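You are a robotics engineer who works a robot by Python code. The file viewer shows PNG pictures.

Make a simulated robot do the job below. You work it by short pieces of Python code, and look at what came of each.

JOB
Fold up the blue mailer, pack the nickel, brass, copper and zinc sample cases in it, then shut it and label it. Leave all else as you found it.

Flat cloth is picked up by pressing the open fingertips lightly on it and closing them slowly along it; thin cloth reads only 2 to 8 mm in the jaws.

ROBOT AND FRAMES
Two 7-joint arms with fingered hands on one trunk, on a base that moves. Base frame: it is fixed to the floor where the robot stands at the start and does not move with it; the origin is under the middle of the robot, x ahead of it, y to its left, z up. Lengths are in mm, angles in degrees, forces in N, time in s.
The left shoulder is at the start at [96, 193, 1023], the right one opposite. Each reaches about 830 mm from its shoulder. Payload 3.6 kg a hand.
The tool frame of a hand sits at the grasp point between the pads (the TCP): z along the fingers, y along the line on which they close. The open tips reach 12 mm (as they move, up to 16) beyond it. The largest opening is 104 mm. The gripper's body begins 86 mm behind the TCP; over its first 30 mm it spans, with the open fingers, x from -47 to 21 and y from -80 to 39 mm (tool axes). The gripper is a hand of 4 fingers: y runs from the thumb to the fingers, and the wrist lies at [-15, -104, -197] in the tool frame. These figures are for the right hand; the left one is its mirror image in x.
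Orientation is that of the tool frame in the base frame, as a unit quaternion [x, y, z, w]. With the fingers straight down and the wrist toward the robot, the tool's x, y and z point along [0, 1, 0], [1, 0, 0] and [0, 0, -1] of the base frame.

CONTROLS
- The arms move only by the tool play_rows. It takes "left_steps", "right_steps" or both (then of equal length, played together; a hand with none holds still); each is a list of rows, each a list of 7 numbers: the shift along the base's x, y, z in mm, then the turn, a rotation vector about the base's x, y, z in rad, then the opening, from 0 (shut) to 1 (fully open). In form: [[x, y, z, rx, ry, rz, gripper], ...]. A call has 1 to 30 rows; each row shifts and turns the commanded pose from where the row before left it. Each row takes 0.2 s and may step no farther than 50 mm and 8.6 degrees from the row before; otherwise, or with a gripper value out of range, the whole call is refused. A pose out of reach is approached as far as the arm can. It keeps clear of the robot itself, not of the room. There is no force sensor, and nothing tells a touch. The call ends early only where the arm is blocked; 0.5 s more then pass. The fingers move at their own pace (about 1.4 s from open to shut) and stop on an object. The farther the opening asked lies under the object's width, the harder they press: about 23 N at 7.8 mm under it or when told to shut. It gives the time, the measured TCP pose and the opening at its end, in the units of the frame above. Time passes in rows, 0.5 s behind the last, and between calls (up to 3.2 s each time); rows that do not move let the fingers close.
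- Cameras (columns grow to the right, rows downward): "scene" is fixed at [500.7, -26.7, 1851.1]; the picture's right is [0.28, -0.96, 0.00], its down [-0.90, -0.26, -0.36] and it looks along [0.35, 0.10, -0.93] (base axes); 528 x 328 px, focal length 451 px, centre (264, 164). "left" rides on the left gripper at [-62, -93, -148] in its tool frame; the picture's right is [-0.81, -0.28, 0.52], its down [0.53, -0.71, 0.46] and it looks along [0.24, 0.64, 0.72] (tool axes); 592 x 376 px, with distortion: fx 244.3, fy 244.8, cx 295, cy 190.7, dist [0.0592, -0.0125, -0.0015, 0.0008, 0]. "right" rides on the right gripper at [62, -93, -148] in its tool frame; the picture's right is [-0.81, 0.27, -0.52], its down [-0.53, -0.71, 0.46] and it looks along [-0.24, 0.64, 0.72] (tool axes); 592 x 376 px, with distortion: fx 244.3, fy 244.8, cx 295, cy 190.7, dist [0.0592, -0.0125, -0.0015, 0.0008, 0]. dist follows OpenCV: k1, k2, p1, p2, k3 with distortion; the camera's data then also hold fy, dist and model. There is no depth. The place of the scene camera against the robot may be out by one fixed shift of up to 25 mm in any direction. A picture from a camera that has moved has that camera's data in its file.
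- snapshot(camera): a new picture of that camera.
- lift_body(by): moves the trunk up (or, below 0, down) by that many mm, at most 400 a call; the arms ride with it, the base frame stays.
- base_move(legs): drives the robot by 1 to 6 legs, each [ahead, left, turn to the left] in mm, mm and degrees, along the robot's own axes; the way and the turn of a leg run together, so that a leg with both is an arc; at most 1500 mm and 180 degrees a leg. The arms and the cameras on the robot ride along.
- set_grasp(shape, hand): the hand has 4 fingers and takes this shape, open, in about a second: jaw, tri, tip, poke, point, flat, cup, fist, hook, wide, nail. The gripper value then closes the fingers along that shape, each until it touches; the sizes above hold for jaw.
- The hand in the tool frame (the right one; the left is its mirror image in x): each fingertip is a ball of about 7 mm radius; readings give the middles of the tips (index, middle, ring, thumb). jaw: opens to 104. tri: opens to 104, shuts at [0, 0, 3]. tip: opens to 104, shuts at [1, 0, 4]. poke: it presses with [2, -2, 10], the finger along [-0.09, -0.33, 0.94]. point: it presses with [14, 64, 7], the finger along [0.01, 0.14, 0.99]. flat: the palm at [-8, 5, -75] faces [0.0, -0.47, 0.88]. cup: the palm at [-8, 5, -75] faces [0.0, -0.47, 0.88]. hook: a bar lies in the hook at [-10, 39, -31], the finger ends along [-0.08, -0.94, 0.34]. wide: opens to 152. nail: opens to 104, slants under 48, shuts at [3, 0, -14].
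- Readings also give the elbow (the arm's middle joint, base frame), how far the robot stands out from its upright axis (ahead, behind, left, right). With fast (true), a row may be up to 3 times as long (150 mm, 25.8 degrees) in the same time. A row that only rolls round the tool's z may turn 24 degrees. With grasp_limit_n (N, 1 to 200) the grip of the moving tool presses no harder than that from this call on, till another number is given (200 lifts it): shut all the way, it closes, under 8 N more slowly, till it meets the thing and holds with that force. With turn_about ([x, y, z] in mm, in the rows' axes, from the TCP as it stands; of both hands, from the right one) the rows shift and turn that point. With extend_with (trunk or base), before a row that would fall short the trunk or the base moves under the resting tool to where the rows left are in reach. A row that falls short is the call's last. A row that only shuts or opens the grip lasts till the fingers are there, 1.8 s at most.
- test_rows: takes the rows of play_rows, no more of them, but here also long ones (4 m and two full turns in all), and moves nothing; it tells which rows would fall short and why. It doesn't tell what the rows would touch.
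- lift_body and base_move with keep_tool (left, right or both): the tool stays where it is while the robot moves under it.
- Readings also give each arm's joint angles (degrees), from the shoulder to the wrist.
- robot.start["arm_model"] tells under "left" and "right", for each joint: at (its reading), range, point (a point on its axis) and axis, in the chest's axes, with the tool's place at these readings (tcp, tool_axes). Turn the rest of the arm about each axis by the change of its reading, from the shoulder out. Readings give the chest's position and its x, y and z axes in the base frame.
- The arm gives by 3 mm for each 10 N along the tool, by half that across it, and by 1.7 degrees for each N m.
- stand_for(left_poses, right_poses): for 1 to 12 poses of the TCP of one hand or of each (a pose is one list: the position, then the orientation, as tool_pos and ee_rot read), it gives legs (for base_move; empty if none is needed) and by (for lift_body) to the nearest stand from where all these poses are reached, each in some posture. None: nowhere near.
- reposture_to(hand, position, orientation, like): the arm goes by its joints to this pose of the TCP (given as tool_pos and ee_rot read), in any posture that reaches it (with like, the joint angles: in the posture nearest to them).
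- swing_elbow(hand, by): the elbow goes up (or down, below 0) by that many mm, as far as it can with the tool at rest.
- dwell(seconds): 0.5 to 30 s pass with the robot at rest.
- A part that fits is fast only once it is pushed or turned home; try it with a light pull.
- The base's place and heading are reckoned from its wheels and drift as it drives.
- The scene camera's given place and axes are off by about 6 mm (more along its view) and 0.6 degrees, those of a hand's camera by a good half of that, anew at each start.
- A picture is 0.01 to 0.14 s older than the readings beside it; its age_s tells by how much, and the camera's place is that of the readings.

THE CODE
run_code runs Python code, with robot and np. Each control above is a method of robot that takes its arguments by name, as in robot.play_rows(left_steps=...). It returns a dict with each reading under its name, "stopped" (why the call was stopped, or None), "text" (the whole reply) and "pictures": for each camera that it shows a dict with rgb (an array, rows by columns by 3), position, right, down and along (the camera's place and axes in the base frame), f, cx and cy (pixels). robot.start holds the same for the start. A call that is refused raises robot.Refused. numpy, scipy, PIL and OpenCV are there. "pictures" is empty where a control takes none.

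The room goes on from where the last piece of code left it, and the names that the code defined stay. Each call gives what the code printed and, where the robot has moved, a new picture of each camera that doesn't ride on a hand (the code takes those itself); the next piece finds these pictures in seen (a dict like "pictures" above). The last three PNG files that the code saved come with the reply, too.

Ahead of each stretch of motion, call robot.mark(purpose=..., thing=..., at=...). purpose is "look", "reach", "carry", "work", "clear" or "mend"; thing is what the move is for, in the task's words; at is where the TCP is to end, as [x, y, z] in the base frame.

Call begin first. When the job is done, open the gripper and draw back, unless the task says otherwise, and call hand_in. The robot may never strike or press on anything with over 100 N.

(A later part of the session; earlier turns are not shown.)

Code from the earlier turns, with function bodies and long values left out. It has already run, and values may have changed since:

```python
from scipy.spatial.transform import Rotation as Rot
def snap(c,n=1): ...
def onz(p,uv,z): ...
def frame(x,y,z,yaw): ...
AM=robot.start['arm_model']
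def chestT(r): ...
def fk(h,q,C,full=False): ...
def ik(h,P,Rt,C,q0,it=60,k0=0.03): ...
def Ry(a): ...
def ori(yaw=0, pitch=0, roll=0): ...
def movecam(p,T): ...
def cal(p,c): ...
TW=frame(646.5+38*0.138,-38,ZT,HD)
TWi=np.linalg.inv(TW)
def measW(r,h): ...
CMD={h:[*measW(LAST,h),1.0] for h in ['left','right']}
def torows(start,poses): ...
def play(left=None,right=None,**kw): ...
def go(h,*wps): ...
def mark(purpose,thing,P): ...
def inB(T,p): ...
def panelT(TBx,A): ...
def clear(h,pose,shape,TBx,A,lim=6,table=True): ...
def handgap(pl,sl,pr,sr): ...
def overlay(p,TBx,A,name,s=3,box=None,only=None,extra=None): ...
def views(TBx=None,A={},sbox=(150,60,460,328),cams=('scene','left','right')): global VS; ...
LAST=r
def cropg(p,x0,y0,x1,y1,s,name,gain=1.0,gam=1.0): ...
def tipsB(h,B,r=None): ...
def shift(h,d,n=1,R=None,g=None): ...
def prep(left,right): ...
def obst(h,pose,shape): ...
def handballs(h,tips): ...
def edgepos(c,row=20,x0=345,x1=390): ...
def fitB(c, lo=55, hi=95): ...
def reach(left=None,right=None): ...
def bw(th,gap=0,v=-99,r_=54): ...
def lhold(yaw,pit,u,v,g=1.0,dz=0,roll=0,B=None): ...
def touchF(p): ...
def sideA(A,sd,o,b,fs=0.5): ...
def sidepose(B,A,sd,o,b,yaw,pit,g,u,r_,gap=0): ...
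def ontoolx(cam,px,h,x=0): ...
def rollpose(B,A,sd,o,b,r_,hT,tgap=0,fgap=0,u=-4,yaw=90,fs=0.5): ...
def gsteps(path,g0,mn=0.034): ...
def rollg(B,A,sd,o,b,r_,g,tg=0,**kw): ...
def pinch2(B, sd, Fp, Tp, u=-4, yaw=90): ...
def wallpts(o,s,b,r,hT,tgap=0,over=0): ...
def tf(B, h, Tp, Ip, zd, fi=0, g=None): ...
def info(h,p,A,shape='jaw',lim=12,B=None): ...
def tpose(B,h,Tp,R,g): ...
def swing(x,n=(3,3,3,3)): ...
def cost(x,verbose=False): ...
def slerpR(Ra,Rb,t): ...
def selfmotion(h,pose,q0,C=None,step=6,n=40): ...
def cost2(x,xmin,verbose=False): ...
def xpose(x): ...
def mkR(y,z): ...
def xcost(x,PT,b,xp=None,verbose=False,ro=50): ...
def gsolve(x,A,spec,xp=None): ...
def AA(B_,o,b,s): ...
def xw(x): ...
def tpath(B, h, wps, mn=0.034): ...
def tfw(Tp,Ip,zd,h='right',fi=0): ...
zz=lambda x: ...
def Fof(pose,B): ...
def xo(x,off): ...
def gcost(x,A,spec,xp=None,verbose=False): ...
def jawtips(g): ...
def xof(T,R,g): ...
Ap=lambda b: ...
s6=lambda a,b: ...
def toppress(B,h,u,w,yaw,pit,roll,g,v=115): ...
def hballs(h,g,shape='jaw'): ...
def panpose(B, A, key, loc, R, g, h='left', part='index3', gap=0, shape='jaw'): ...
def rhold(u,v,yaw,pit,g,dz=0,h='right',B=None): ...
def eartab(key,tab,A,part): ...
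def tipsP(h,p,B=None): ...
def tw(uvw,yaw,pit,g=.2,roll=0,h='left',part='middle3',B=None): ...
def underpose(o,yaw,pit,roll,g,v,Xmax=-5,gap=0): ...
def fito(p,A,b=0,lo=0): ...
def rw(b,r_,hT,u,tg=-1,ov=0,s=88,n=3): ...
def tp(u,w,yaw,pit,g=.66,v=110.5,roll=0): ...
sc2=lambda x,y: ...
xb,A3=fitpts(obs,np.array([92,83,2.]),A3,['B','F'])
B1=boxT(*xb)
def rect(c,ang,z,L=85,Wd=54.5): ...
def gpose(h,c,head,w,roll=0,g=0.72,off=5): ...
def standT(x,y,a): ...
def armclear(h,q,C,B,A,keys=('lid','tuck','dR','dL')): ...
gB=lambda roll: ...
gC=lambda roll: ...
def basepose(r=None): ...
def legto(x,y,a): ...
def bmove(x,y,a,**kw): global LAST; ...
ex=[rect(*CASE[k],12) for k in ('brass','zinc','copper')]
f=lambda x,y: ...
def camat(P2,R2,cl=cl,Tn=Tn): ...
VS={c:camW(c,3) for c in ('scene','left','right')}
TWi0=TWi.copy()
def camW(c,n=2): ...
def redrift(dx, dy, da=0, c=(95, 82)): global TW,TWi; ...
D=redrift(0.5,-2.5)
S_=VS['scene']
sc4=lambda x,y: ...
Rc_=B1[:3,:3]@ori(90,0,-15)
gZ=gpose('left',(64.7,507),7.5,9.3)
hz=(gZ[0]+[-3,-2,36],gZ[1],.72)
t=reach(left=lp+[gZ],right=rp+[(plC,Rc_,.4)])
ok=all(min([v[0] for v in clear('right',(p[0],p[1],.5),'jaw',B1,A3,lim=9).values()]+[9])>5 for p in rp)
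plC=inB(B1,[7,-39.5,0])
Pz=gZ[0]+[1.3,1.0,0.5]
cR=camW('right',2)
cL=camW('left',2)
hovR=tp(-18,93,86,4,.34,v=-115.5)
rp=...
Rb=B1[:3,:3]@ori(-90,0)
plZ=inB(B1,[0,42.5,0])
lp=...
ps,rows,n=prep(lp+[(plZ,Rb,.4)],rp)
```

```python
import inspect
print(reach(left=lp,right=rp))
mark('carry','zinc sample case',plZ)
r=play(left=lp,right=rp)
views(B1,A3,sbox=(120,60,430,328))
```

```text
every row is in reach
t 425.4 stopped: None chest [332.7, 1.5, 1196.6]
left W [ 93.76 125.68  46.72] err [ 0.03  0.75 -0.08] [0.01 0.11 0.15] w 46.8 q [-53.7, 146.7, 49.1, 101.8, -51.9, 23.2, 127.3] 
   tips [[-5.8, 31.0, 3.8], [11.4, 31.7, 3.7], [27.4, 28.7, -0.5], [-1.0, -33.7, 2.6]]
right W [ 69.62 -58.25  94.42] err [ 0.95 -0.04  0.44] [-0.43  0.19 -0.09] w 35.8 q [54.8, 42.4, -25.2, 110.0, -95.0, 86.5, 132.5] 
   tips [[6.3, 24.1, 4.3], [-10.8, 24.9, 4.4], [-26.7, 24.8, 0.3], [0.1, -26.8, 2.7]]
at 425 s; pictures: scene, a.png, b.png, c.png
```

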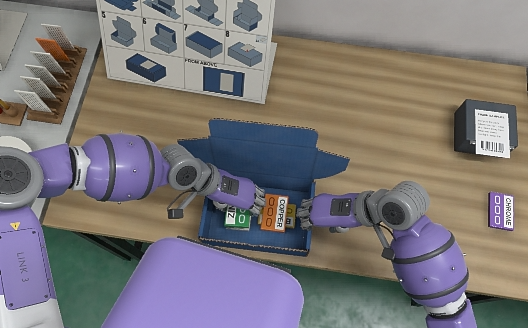

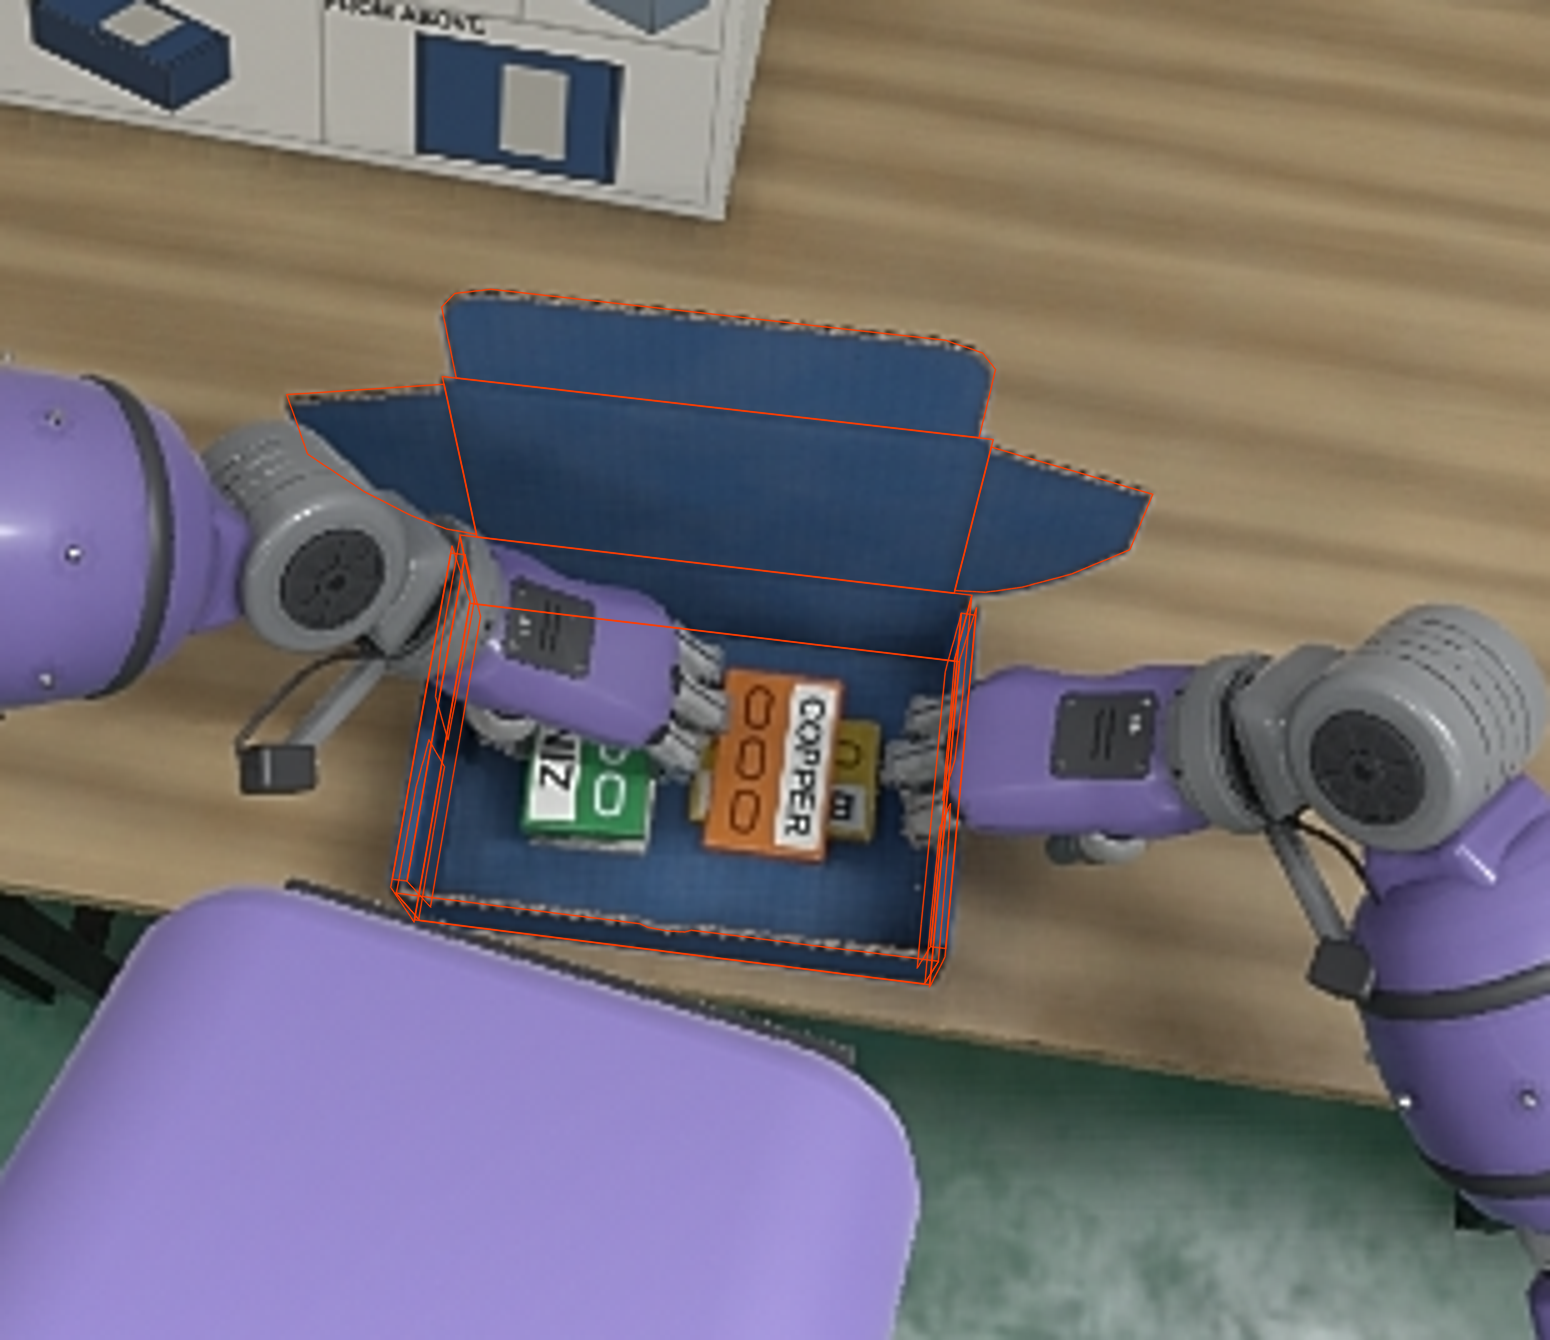

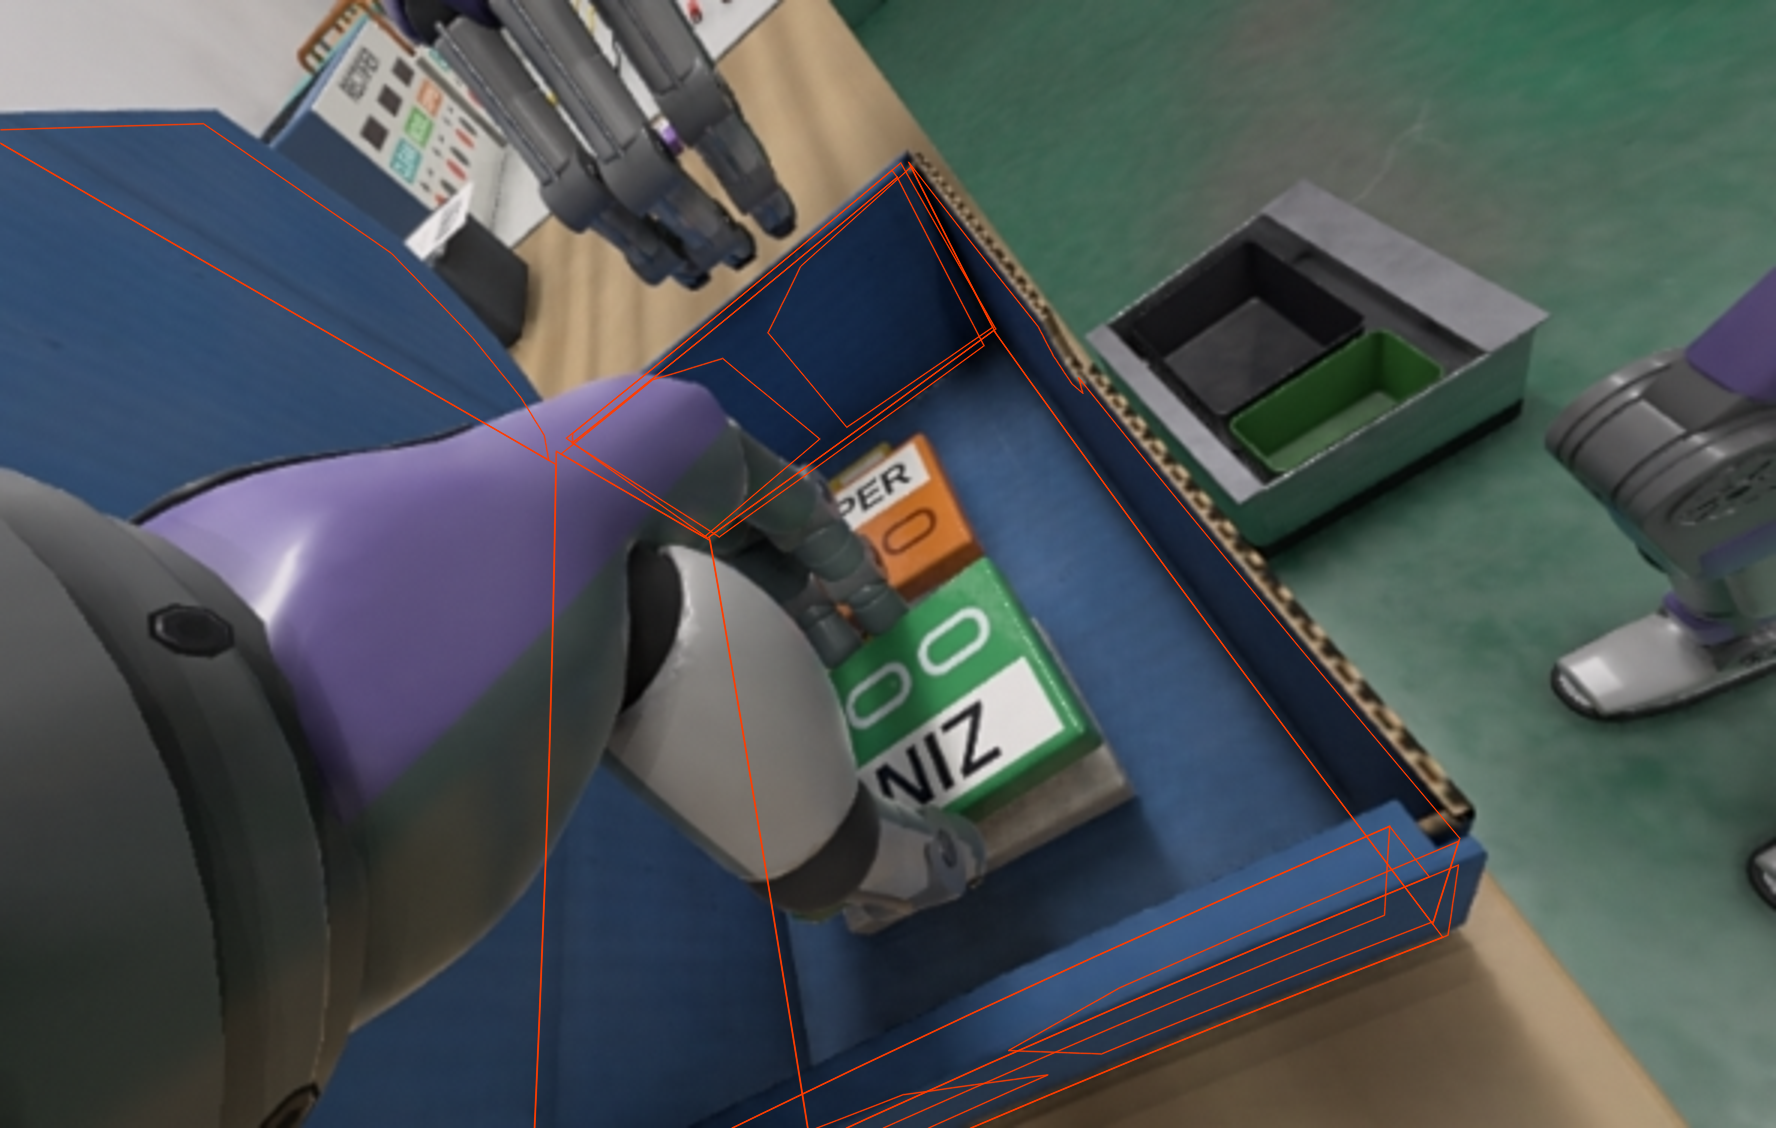

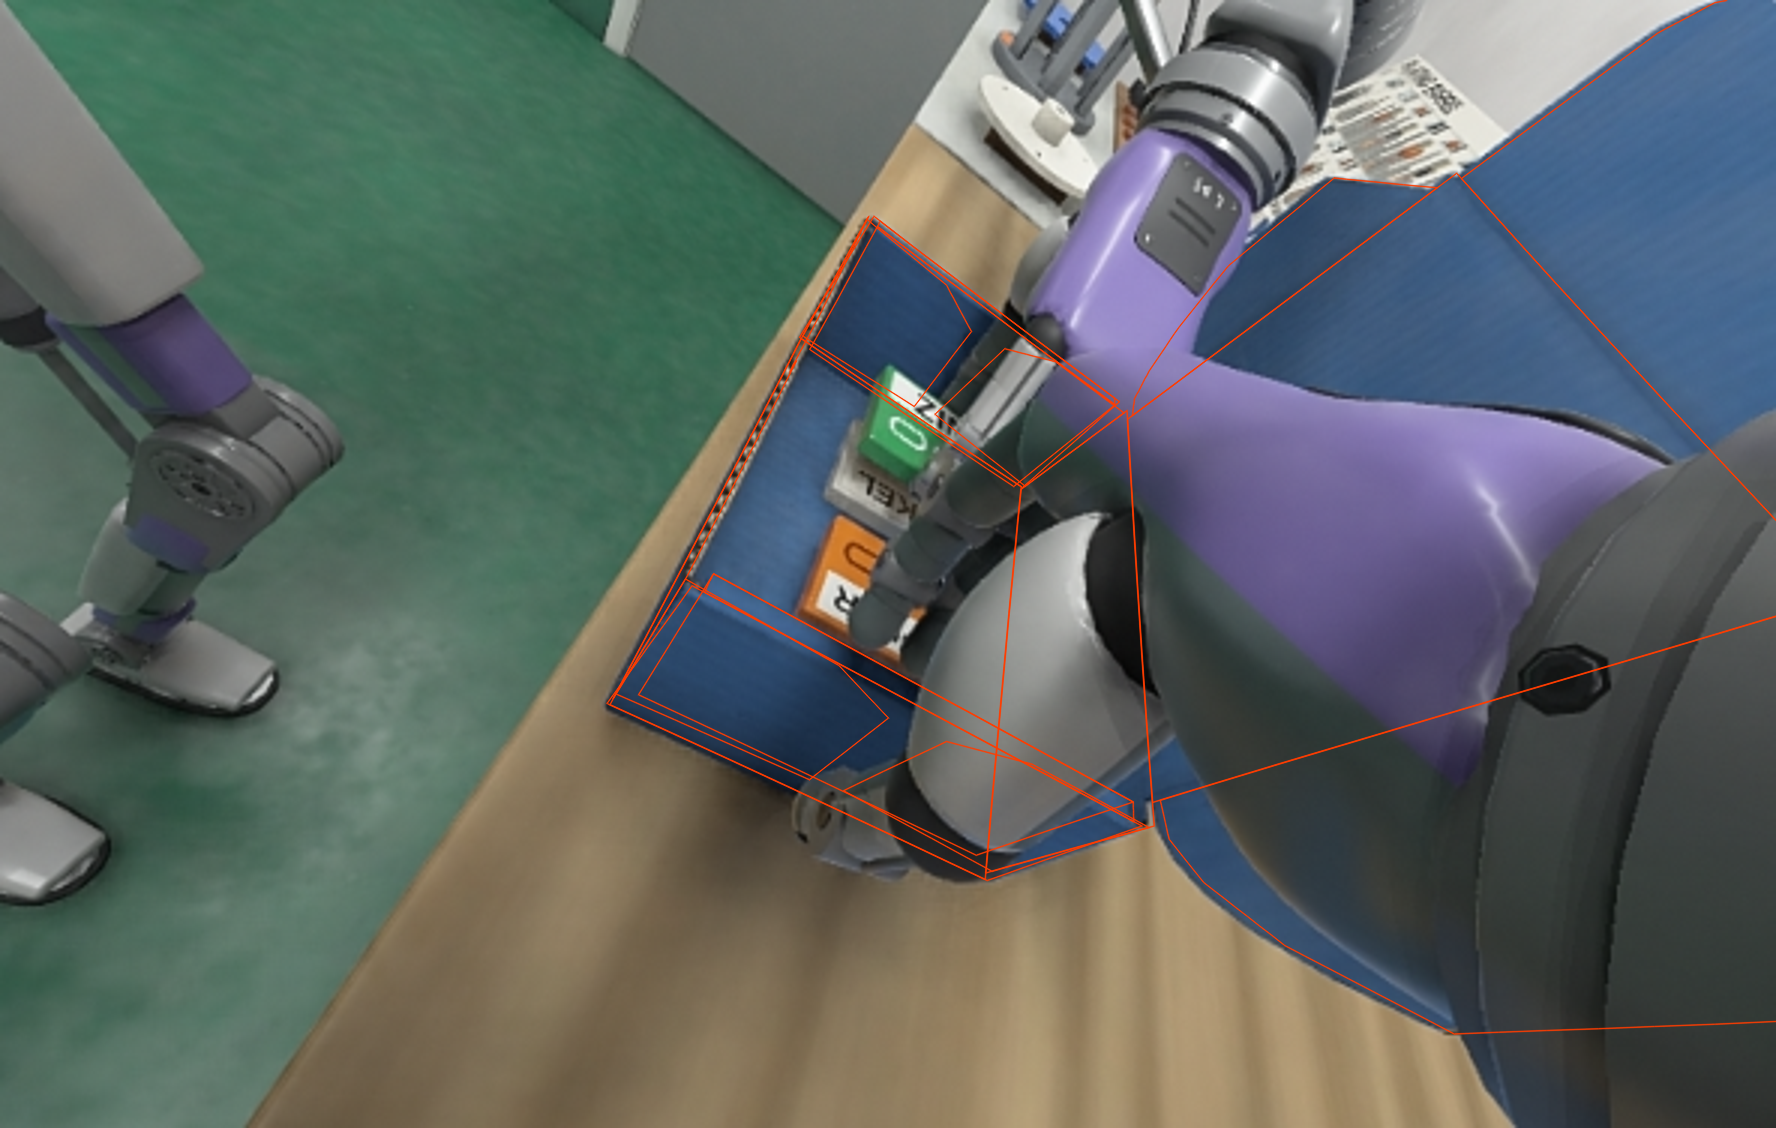

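```python
Rz_=CMD['left'][1]
p=go('left',(plZ+np.array([0,0,3.]),Rz_,0.40,2),(plZ,Rz_,0.40,1))+[(plZ,Rz_,0.62)]
print(info('left',p[-1],A3))
r=play(left=p)
views(B1,A3,sbox=(120,60,430,328),cams=('scene','left'))
```

```text
P[ 94. 125.  27.] g0.62 wr[106. 229. 224.] wd432 {'sL': (8.9, 'th1', 'in'), 'iL': (7.2, 'th1', 'out')} {}
t 427.2 stopped: None chest [333.6, 1.5, 1196.2]
left W [ 92.53 126.25  26.02] err [-1.2   1.32 -0.78] [0.01 0.11 0.15] w 67.0 q [-57.2, 146.6, 50.1, 100.2, -54.1, 22.6, 127.1] 
   tips [[-5.8, 38.7, 4.1], [11.1, 39.0, 3.6], [27.6, 39.6, 0.6], [-1.4, -40.3, 3.2]]
at 427 s; pictures: scene, a.png, b.png
```

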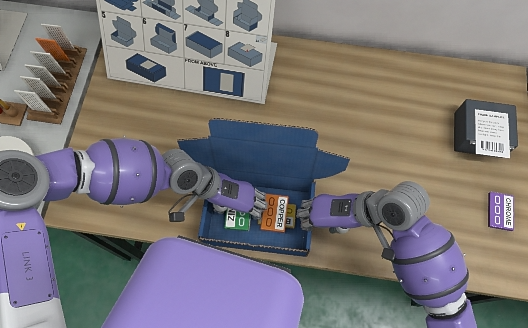

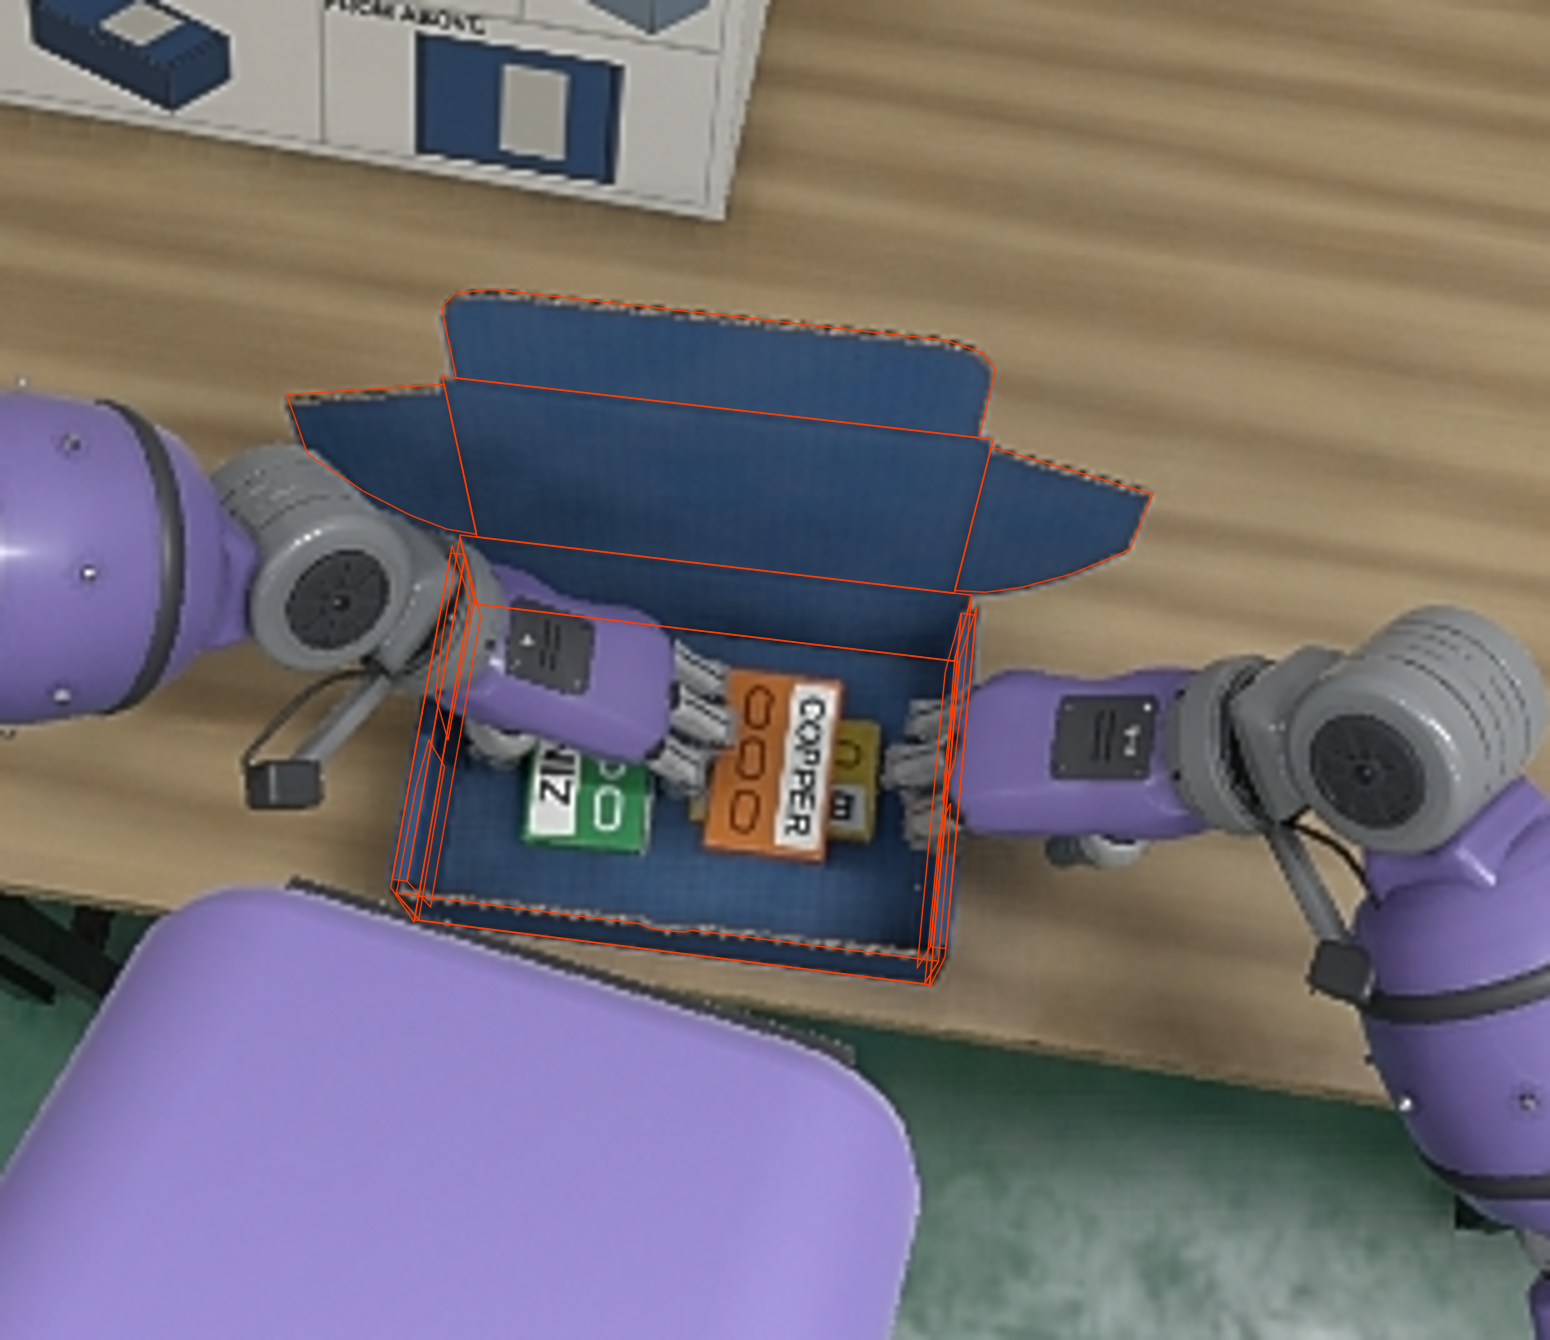

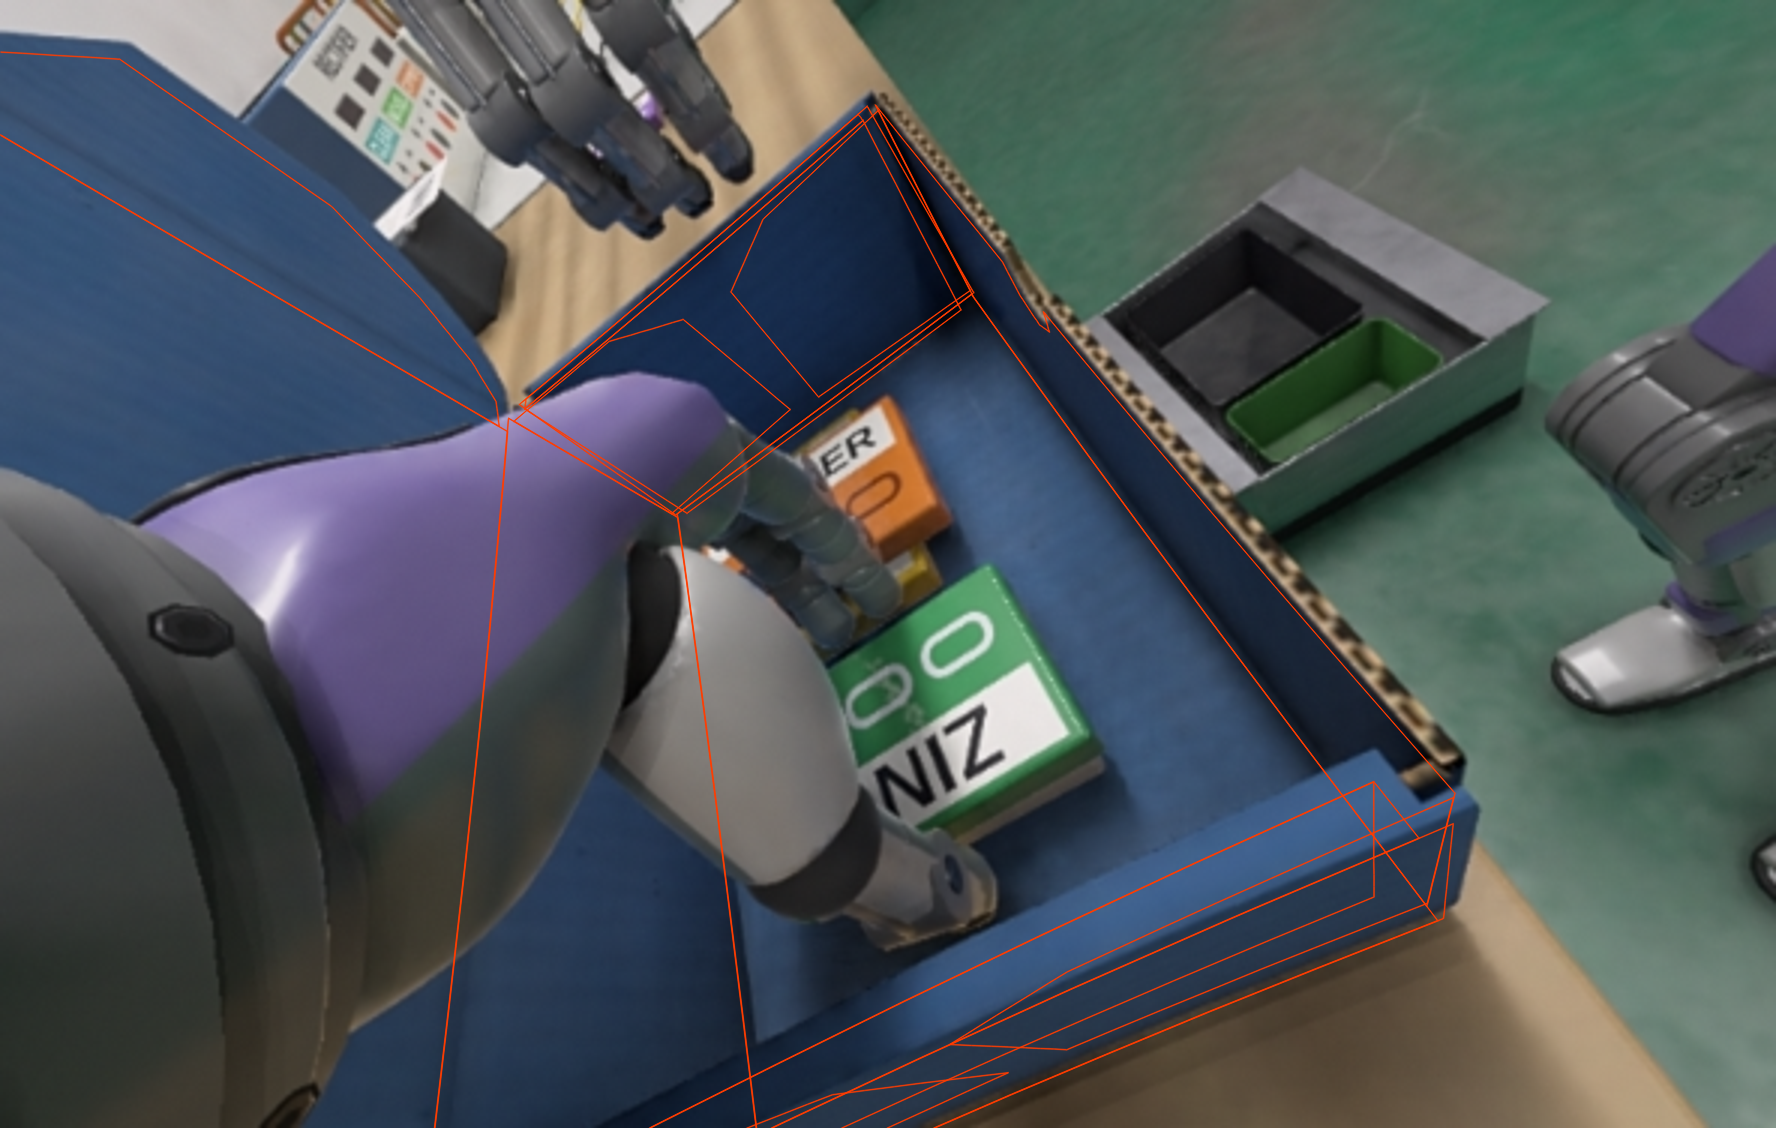

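```python
import linecache
ks=sorted([k for k in linecache.cache if k.startswith('code') or 'code' in k],key=lambda s:int(''.join(c for c in s if c.isdigit()) or 0))
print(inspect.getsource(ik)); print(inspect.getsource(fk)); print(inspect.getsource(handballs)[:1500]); print(AM['left']['range'])
def AL(lam,tau=0,dl=0,dr=0,A=None):
    A=A3 if A is None else A
    return {**A,'lid':lam+90-A['B'],'tuck':tau,'dL':dl,'dR':dr}
def pB(A,key,loc): return inB(panelT(np.eye(4),A)[key],loc)
def tuckpinch(lam,tau,r,v,pit,g,off=0,yaw=0):
    A=AL(lam,tau); c=pB(A,'tuck',[305.5+r,v,off]); R=ori(yaw,pit)
    return (inB(B1,c-R@np.array([0,-0.5,3.5])),B1[:3,:3]@R,g)
C=TWi@chestT(LAST); q=np.array(LAST['left_joint angles'])
for yaw in (0,):
  for tau,pit,g in ((0,10,.45),(0,20,.45),(0,20,0),(20,42,0),(45,60,0),(75,76,0),(104,85,0),(104,85,.5)):
    p=tuckpinch(-4.3,tau,50,10,pit,g,yaw=yaw); q,e,m=ik('left',p[0],p[1],C,q)
    print(tau,pit,info('left',p,AL(-4.3,tau),lim=25),np.round(e,1),round(m),q.round(0),handgap(p,'jaw',CMD['right'],'jaw'))
```

```text
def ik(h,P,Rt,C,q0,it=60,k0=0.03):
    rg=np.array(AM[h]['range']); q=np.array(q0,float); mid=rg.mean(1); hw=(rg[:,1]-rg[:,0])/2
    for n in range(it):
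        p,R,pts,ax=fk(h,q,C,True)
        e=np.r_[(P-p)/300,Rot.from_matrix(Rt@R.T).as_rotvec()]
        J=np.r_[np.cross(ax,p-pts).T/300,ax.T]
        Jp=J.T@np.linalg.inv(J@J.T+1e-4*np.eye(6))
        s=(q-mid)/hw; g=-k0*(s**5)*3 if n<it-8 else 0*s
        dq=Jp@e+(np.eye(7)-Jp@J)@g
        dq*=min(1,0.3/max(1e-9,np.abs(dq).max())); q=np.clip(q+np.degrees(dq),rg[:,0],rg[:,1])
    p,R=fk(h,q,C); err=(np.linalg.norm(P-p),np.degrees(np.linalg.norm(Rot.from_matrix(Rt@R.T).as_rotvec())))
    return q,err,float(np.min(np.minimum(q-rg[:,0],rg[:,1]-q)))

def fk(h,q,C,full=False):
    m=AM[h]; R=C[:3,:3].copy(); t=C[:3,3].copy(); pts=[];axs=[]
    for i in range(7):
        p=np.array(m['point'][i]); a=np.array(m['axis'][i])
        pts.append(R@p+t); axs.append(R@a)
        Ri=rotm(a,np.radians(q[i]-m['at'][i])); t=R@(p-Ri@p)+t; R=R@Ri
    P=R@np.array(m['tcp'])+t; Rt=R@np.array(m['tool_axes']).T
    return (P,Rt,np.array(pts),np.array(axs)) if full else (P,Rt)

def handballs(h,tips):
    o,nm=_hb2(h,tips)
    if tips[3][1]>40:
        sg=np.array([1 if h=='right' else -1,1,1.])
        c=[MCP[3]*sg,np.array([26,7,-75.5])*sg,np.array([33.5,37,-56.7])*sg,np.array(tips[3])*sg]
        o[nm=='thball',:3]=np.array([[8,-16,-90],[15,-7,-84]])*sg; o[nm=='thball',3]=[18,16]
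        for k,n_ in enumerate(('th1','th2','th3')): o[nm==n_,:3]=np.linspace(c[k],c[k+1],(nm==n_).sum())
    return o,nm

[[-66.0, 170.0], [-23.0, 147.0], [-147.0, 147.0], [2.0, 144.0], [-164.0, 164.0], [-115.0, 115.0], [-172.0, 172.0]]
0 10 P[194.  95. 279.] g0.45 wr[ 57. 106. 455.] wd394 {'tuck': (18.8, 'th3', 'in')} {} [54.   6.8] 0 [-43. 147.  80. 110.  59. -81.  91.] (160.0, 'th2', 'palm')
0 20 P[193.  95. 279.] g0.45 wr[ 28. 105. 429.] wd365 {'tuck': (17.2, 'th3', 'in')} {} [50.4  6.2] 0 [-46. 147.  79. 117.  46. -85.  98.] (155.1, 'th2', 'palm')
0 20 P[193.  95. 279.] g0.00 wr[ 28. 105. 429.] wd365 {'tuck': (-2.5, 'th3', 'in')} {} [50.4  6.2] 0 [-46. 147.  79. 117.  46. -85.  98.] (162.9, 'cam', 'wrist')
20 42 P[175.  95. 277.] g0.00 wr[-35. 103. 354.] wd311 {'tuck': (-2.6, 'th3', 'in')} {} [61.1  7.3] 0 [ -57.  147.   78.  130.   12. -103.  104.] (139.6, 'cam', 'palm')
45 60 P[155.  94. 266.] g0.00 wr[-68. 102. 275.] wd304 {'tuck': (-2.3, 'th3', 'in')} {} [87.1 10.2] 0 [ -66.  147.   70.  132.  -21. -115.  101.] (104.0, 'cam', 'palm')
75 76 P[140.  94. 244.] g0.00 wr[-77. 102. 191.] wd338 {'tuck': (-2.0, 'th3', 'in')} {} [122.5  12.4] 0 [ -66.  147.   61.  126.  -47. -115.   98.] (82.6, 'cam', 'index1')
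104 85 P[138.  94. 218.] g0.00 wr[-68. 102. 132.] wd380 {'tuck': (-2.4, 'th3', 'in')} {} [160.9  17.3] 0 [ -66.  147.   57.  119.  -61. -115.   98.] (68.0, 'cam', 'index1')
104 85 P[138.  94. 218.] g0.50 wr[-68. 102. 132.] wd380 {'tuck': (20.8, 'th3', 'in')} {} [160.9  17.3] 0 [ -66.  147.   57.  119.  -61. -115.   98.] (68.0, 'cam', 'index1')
at 427 s; pictures: none, as the robot has not moved
```

```python
rng=np.random.default_rng(0)
def iks(h,p,C,n=14,q0=None):
    rg=np.array(AM[h]['range']); out=[]
    for i in range(n):
        q0_=rg[:,0]+(rg[:,1]-rg[:,0])*rng.uniform(.15,.85,7)
        q,e,m=ik(h,p[0],p[1],C,q0_,it=90)
        if e[0]<2 and e[1]<1 and not any(np.abs(q-o[0]).max()<15 for o in out): out.append((q,m,fk(h,q,C,True)[2][3]))
    return sorted(out,key=lambda o:-o[1])
def flappose(h,lam,Tv,Td,Tl,pit=75,back=15,g=.8):
    sg=1 if h=='left' else -1; A=AL(lam); T=pB(A,'lid',[155+Tl,sg*Tv,Td])
    R=Ry(-(lam-back))@ori(-90*sg,pit)
    return tpose(B1,h,T,R,g)
print(Ry(10)@[0,0,1])
for nm,p in (('t0',tuckpinch(-4.3,0,50,10,20,0)),('t45',tuckpinch(-4.3,45,50,10,60,0)),('t104',tuckpinch(-4.3,104,50,10,85,0)),('f0',flappose('left',-4.3,162,-8,65)),('f92',flappose('left',0,115,48,98)),('f92l55',flappose('left',55,115,48,98))):
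    print(nm,info('left',p,AL(-4.3)))
    for q,m,el in iks('left',p,C)[:4]: print('    ',q.round(0),round(m),el.round(0))
```

```text
[0.17 0.   0.98]
t0 P[193.  95. 279.] g0.00 wr[ 28. 105. 429.] wd365 {'tuck': (-2.5, 'th3', 'in')} {}
     [ 131.   27.  -97.  117. -136.   87.  -85.] 27 [ -8. 392. 454.]
     [  71.   -5.  -31.  117.  -13. -109.   26.] 6 [-55. 233. 183.]
     [  69.  -10.  -27.  117.  163.  108. -159.] 1 [-66. 211. 176.]
t45 P[155.  94. 266.] g0.00 wr[-68. 102. 275.] wd304 {} {}
     [  60.   19.  -62.  131.  132.   83. -122.] 13 [-113.  354.  138.]
     [ 39.   3. -43. 131. -53. -61.  40.] 13 [-205.  272.   83.]
     [ 54.  16. -56. 131. -50. -78.  54.] 13 [-136.  337.  119.]
t104 P[138.  94. 218.] g0.00 wr[-68. 102. 132.] wd380 {} {}
     [  35.   15.  -53.  113. -102.  -56.   93.] 31 [-230.  338.   83.]
     [ 53.  24. -74. 113. -89. -77.  91.] 31 [-150.  380.  124.]
     [ 27.   8. -43. 113.  68.  45. -83.] 31 [-269.  303.   73.]
     [ 13. -12. -25. 113.  28.  25. -53.] 11 [-336.  203.   83.]
f0 P[203. 238. 185.] g0.80 wr[194. 455. 133.] wd574 {'dL': (-4.2, 'th3', 'out')} {}
     [ 79.  39. -63.  46.   2.  84.  88.] 31 [-77. 451. 236.]
     [ 74.  36. -48.  46. -10.  84.  93.] 31 [-83. 442. 218.]
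     [ 87.  40. -84.  46.  18.  85.  81.] 30 [-67. 457. 260.]
     [ 66.  17.   8.  46. 118. -98. -69.] 17 [-80. 369. 172.]
f92 P[140. 189. 219.] g0.80 wr[135. 406. 168.] wd495 {'tuck': (-0.2, 'ring2', 'in')} {}
     [ 71.  51. -60.  81.   5.  65.  81.] 50 [-128.  503.  240.]
     [ 61.  46. -43.  81.  -9.  65.  90.] 50 [-141.  486.  206.]
     [ 83.  54. -80.  81.  18.  67.  72.] 48 [-113.  511.  274.]
     [ 50.  12.  10.  81. 118. -88. -58.] 27 [-144.  345.  117.]
f92l55 P[ 38. 186. 128.] g0.80 wr[ 74. 404. 100.] wd480 {'oL': (7.7, 'th3', 'out'), 'sL': (6.4, 'th3', 'out'), 'iL': (8.5, 'th3', 'in')} {}
     [ 78.  56. -90.  85.   6.  81.  10.] 34 [-135.  520.  263.]
     [ 52.  50. -49.  85. -16.  82.  28.] 33 [-180.  503.  197.]
     [ 41.  40. -25.  85. -31.  88.  41.] 27 [-203.  467.  151.]
     [  36.   22.   -1.   85.  130. -101. -124.] 14 [-215.  393.  103.]
at 427 s; pictures: none, as the robot has not moved
```

```python
def tuckpinch(lam,tau,r,v,th,g,gam=60,off=0):
    A=AL(lam,tau); c=pB(A,'tuck',[305.5+r,v,off]); R=Ry(-th)@ori(0,0,-gam)
    return (inB(B1,c-R@np.array([0,-0.5,3.5])),B1[:3,:3]@R,g)
for gam in (45,60,75):
  print('gam',gam)
  for tau,th,g in ((0,0,.45),(0,0,0),(50,55,0),(104,100,0),(104,100,.5)):
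    p=tuckpinch(-4.3,tau,52,72,th,g,gam); s=iks('left',p,C,8)
    print(tau,th,info('left',p,AL(-4.3,tau),lim=30),[(q.round(0).tolist(),round(m)) for q,m,el in s[:2]])
```

```text
gam 45
0 0 P[193. 160. 280.] g0.45 wr[ 84. 307. 409.] wd377 {'tuck': (19.4, 'th3', 'in')} {} [([84.0, 49.0, -43.0, 114.0, -113.0, 62.0, -109.0], 30), ([74.0, 38.0, -26.0, 114.0, 61.0, -75.0, 65.0], 30)]
0 0 P[193. 160. 280.] g0.00 wr[ 84. 307. 409.] wd377 {'lid': (30.0, 'ring3', 'out'), 'tuck': (-2.0, 'th3', 'in')} {} [([100.0, 56.0, -65.0, 114.0, -109.0, 50.0, -103.0], 30), ([94.0, 54.0, -56.0, 114.0, 70.0, -55.0, 75.0], 30)]
50 55 P[149. 159. 264.] g0.00 wr[-20. 303. 253.] wd302 {'tuck': (-2.0, 'th3', 'in')} {} [([65.0, 64.0, -61.0, 131.0, 132.0, 30.0, -48.0], 13), ([79.0, 66.0, -77.0, 131.0, -52.0, -36.0, 140.0], 13)]
104 100 P[134. 158. 217.] g0.00 wr[ 21. 305.  93.] wd429 {'F': (13.3, 'cam', 'out'), 'lid': (28.0, 'ring3', 'in'), 'tuck': (-2.0, 'th3', 'in'), 'eFL': (13.8, 'cam', 'out'), 'oL': (11.7, 'cam', 'out'), 'sL': (13.6, 'cam', 'out'), 'iL': (17.7, 'cam', 'in')} {} [([34.0, 34.0, -31.0, 101.0, 16.0, 48.0, 15.0], 43), ([25.0, 5.0, 0.0, 101.0, -37.0, 54.0, 56.0], 28)]
104 100 P[134. 158. 217.] g0.50 wr[ 21. 305.  93.] wd429 {'F': (13.3, 'cam', 'out'), 'tuck': (22.0, 'th3', 'in'), 'eFL': (13.8, 'cam', 'out'), 'oL': (11.7, 'cam', 'out'), 'sL': (13.6, 'cam', 'out'), 'iL': (17.7, 'cam', 'in')} {} [([31.0, 31.0, -26.0, 101.0, 9.0, 47.0, 21.0], 43), ([52.0, 48.0, -61.0, 101.0, 45.0, 59.0, -8.0], 43)]
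gam 60
0 0 P[193. 161. 280.] g0.45 wr[ 83. 335. 365.] wd379 {'tuck': (19.4, 'th3', 'in')} {} [([68.0, 46.0, -28.0, 113.0, -110.0, 54.0, -113.0], 31), ([86.0, 59.0, -56.0, 113.0, -104.0, 36.0, -106.0], 31)]
0 0 P[193. 161. 280.] g0.00 wr[ 83. 335. 365.] wd379 {'lid': (25.2, 'ring3', 'out'), 'tuck': (-2.0, 'th3', 'in')} {} [([73.0, 51.0, -37.0, 113.0, -108.0, 48.0, -111.0], 31), ([66.0, 43.0, -25.0, 113.0, 69.0, -57.0, 65.0], 31)]
50 55 P[150. 159. 264.] g0.00 wr[ 15. 333. 228.] wd348 {'lid': (26.4, 'ring3', 'in'), 'tuck': (-2.1, 'th3', 'in')} {} [([72.0, 65.0, -69.0, 121.0, 88.0, 26.0, 7.0], 23), ([47.0, 56.0, -38.0, 121.0, 71.0, 10.0, 16.0], 23)]
104 100 P[135. 159. 217.] g0.00 wr[ 64. 335. 100.] wd458 {'lid': (23.1, 'ring3', 'in'), 'tuck': (-2.0, 'th3', 'in'), 'dL': (29.9, 'ring3', 'in')} {} [([56.0, 47.0, -59.0, 92.0, 30.0, 62.0, 17.0], 52), ([69.0, 51.0, -77.0, 92.0, 42.0, 67.0, 9.0], 48)]
104 100 P[135. 159. 217.] g0.50 wr[ 64. 335. 100.] wd458 {'tuck': (22.0, 'th3', 'in')} {} [([44.0, 40.0, -38.0, 92.0, 11.0, 57.0, 31.0], 52), ([35.0, 22.0, -13.0, 92.0, -20.0, 59.0, 55.0], 45)]
gam 75
0 0 P[193. 161. 279.] g0.45 wr[ 83. 352. 315.] wd387 {'tuck': (19.4, 'th3', 'in')} {} [([53.0, 32.0, -10.0, 111.0, -106.0, 55.0, -124.0], 33), ([59.0, 46.0, -26.0, 111.0, -100.0, 39.0, -119.0], 33)]
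0 0 P[193. 161. 279.] g0.00 wr[ 83. 352. 315.] wd387 {'lid': (21.9, 'ring3', 'out'), 'tuck': (-2.0, 'th3', 'in')} {} [([53.0, 31.0, -9.0, 111.0, -107.0, 56.0, -124.0], 33), ([123.0, 63.0, -111.0, 111.0, -116.0, -4.0, -76.0], 33)]
50 55 P[151. 160. 263.] g0.00 wr[ 55. 351. 199.] wd400 {'lid': (23.5, 'ring3', 'in'), 'tuck': (-2.1, 'th3', 'in')} {} [([76.0, 61.0, -74.0, 108.0, -126.0, -36.0, -131.0], 36), ([57.0, 56.0, -50.0, 108.0, 33.0, 28.0, 64.0], 36)]
104 100 P[136. 159. 218.] g0.00 wr[112. 353. 109.] wd494 {'lid': (19.7, 'ring3', 'in'), 'tuck': (-2.0, 'th3', 'in'), 'dL': (29.0, 'palm', 'in')} {} [([51.0, 36.0, -36.0, 81.0, -2.0, 69.0, 52.0], 46), ([44.0, 20.0, -11.0, 81.0, -29.0, 74.0, 71.0], 41)]
104 100 P[136. 159. 218.] g0.50 wr[112. 353. 109.] wd494 {'tuck': (22.0, 'th3', 'in'), 'dL': (29.0, 'palm', 'in')} {} [([47.0, 30.0, -25.0, 81.0, -13.0, 70.0, 60.0], 45), ([44.0, 2.0, 12.0, 81.0, 127.0, -87.0, -94.0], 25)]
at 427 s; pictures: none, as the robot has not moved
```

```python
def back(p,d,g=None): return (p[0]-p[1][:,2]*d,p[1],p[2] if g is None else g)
def slerpR(Ra,Rb,t): return Rot.from_rotvec(Rot.from_matrix(Rb@Ra.T).as_rotvec()*t).as_matrix()@Ra
def pathclear(h,path,Af,lim=10,step=1):
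    for k,p in enumerate(path[::step]):
        A=Af(k*step) if callable(Af) else Af
        c=clear(h,p,'jaw',B1,A,lim=lim); o=obst(h,p,'jaw')
        if c or o: print('  ',k*step,p[0].round(0),c,o)
def longtest(h,poses,start=None):
    a=CMD[h] if start is None else start
    rows=torows(a,poses); return robot.test_rows(**{h+'_steps':rows[:30]})['text'][:700]
for gam in (60,75,85):
    pin=tuckpinch(-4.3,0,52,74,-2,.45,gam); R0=CMD['left'][1]; P0=CMD['left'][0]
    wps=[(P0+[0,2,45],R0,.62,3),(P0+[0,14,110],slerpR(R0,pin[1],.1),.62,3),(np.array([125,215,255.]),slerpR(R0,pin[1],.62),.5,8),(back(pin,68)[0]+[-4,0,0],pin[1],.45,6),(pin[0],pin[1],.45,4)]
    lp=go('left',*wps); print('gam',gam,len(lp)); pathclear('left',lp,A3,12)
    fold=[tuckpinch(-4.3,t,52,74,t-2,0,gam) for t in (15,30,45,60,75,90,104)]
    rest=[back(fold[-1],70,.5),flappose('left',-4.3,205,-20,65),flappose('left',-4.3,162,-8,65),flappose('left',0,142,43,82),flappose('left',0,115,48,98)]
    print(longtest('left',lp[1::2]+fold+rest))
```

```text
gam 60 24
   0 [ 94. 125.  36.] {'sL': (8.7, 'th1', 'out'), 'iL': (7.5, 'th1', 'out')} {}
   1 [ 94. 126.  53.] {'sL': (10.0, 'th2', 'out'), 'iL': (8.7, 'th2', 'out')} {}
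   10 [108. 192. 217.] {'tuck': (6.8, 'ring1', 'in')} {}
   11 [114. 203. 230.] {'tuck': (8.9, 'ring2', 'in')} {}
left hand would fall short: row 21, 22 (row 21: joint 1, 2 at its end (1 is at the shoulder); short by 27.0 mm and 10.0 degrees; another posture of the arm reaches the last pose; with extend_with the robot looks for a place from which the rows are in reach)
left fingertips at the last pose, as now bent (base frame): [[771.0, 153.0, 1059.0], [788.0, 156.0, 1056.0], [802.0, 162.0, 1053.0], [754.0, 172.0, 983.0]]
gam 75 24
   0 [ 94. 125.  36.] {'sL': (8.7, 'th1', 'out'), 'iL': (7.5, 'th1', 'out')} {}
   1 [ 94. 126.  53.] {'sL': (10.0, 'th2', 'out'), 'iL': (8.7, 'th2', 'out')} {}
   10 [108. 191. 219.] {'tuck': (5.3, 'ring1', 'in')} {}
   11 [114. 201. 233.] {'tuck': (7.6, 'ring2', 'in')} {}
left hand would fall short: row 21, 22 (row 21: joint 1, 2 at its end (1 is at the shoulder); short by 39.0 mm and 13.0 degrees; another posture of the arm reaches the last pose; with extend_with the robot looks for a place from which the rows are in reach)
left fingertips at the last pose, as now bent (base frame): [[771.0, 153.0, 1059.0], [788.0, 156.0, 1056.0], [802.0, 162.0, 1053.0], [754.0, 172.0, 983.0]]
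gam 85 24
   0 [ 94. 125.  36.] {'sL': (8.7, 'th1', 'out'), 'iL': (7.5, 'th1', 'out')} {}
   1 [ 94. 126.  53.] {'sL': (10.0, 'th2', 'out'), 'iL': (8.7, 'th2', 'out')} {}
   10 [108. 190. 222.] {'tuck': (4.4, 'ring1', 'in')} {}
   11 [114. 201. 235.] {'tuck': (7.1, 'ring2', 'in')} {}
   12 [119. 209. 246.] {'tuck': (11.7, 'ring2', 'in')} {}
left hand would fall short: row 19, 21, 22 (row 19: joint 1, 2 at its end (1 is at the shoulder); short by 3.0 mm and 3.0 degrees; another posture of the arm reaches the last pose; with extend_with the robot looks for a place from which the rows are in reach)
left fingertips at the last pose, as now bent (base frame): [[771.0, 154.0, 1059.0], [788.0, 156.0, 1056.0], [802.0, 162.0, 1053.0], [753.0, 173.0, 984.0]]
at 427 s; pictures: scene
```

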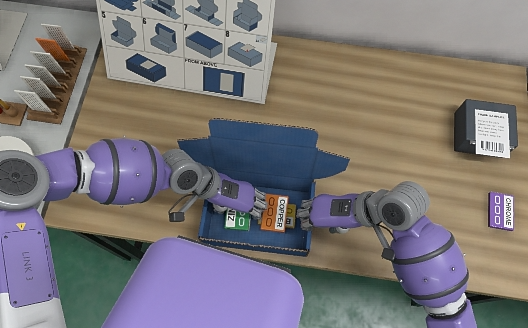

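```python
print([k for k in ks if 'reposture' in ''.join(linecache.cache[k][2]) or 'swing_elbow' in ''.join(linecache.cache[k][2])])
q0=np.array(LAST['left_joint angles']); C=TWi@chestT(LAST)
p,R,pts,ax=fk('left',q0,C,True); print(pts.round(0),ax[0].round(2))
gam=70
pin=tuckpinch(-4.3,0,52,74,-2,.45,gam); R0=CMD['left'][1]; P0=CMD['left'][0]
def jl(qa,qb,g=.5,A=A3,n=10,h='left'):
    for t in np.linspace(0,1,n+1):
        q=qa+(qb-qa)*t; p,R,pts,ax=fk(h,q,C,True); print('   ',round(t,1),p.round(0),'el',pts[3].round(0),'wr',pts[5].round(0),clear(h,(p,R,g),'jaw',B1,A,lim=40),obst(h,(p,R,g),'jaw'))
st=(P0+[-5,25,150],R0,.6); qa,e,m=ik('left',st[0],st[1],C,q0,k0=0); print(qa.round(0),e)
en=back(pin,75)
for qb,m,el in iks('left',en,C,24):
    if qb[1]<90 and qb[5]<10 and qb[6]>0: print(qb.round(0),round(m)); jl(qa,qb,n=5)
```

```text
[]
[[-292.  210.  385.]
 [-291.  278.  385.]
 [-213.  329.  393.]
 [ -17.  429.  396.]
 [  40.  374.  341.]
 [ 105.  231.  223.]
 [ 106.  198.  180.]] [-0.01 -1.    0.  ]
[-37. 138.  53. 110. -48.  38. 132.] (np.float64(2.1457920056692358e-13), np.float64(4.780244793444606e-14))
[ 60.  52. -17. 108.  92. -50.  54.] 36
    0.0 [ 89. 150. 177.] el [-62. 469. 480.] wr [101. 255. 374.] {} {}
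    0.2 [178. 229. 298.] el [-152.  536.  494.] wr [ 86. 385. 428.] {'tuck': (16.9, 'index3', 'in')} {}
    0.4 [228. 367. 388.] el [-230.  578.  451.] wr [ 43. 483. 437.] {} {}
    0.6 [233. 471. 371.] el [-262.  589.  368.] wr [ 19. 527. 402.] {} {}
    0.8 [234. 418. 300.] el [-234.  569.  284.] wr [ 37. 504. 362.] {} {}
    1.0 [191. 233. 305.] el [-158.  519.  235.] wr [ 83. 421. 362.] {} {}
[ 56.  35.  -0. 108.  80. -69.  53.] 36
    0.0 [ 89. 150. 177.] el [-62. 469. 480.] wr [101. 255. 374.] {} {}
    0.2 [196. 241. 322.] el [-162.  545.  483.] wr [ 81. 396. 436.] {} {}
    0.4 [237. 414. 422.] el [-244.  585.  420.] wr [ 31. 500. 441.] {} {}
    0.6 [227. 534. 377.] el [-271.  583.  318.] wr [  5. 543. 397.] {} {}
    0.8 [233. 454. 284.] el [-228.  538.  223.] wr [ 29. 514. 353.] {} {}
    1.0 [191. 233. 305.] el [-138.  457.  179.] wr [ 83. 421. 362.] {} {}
at 427 s; pictures: none, as the robot has not moved
```

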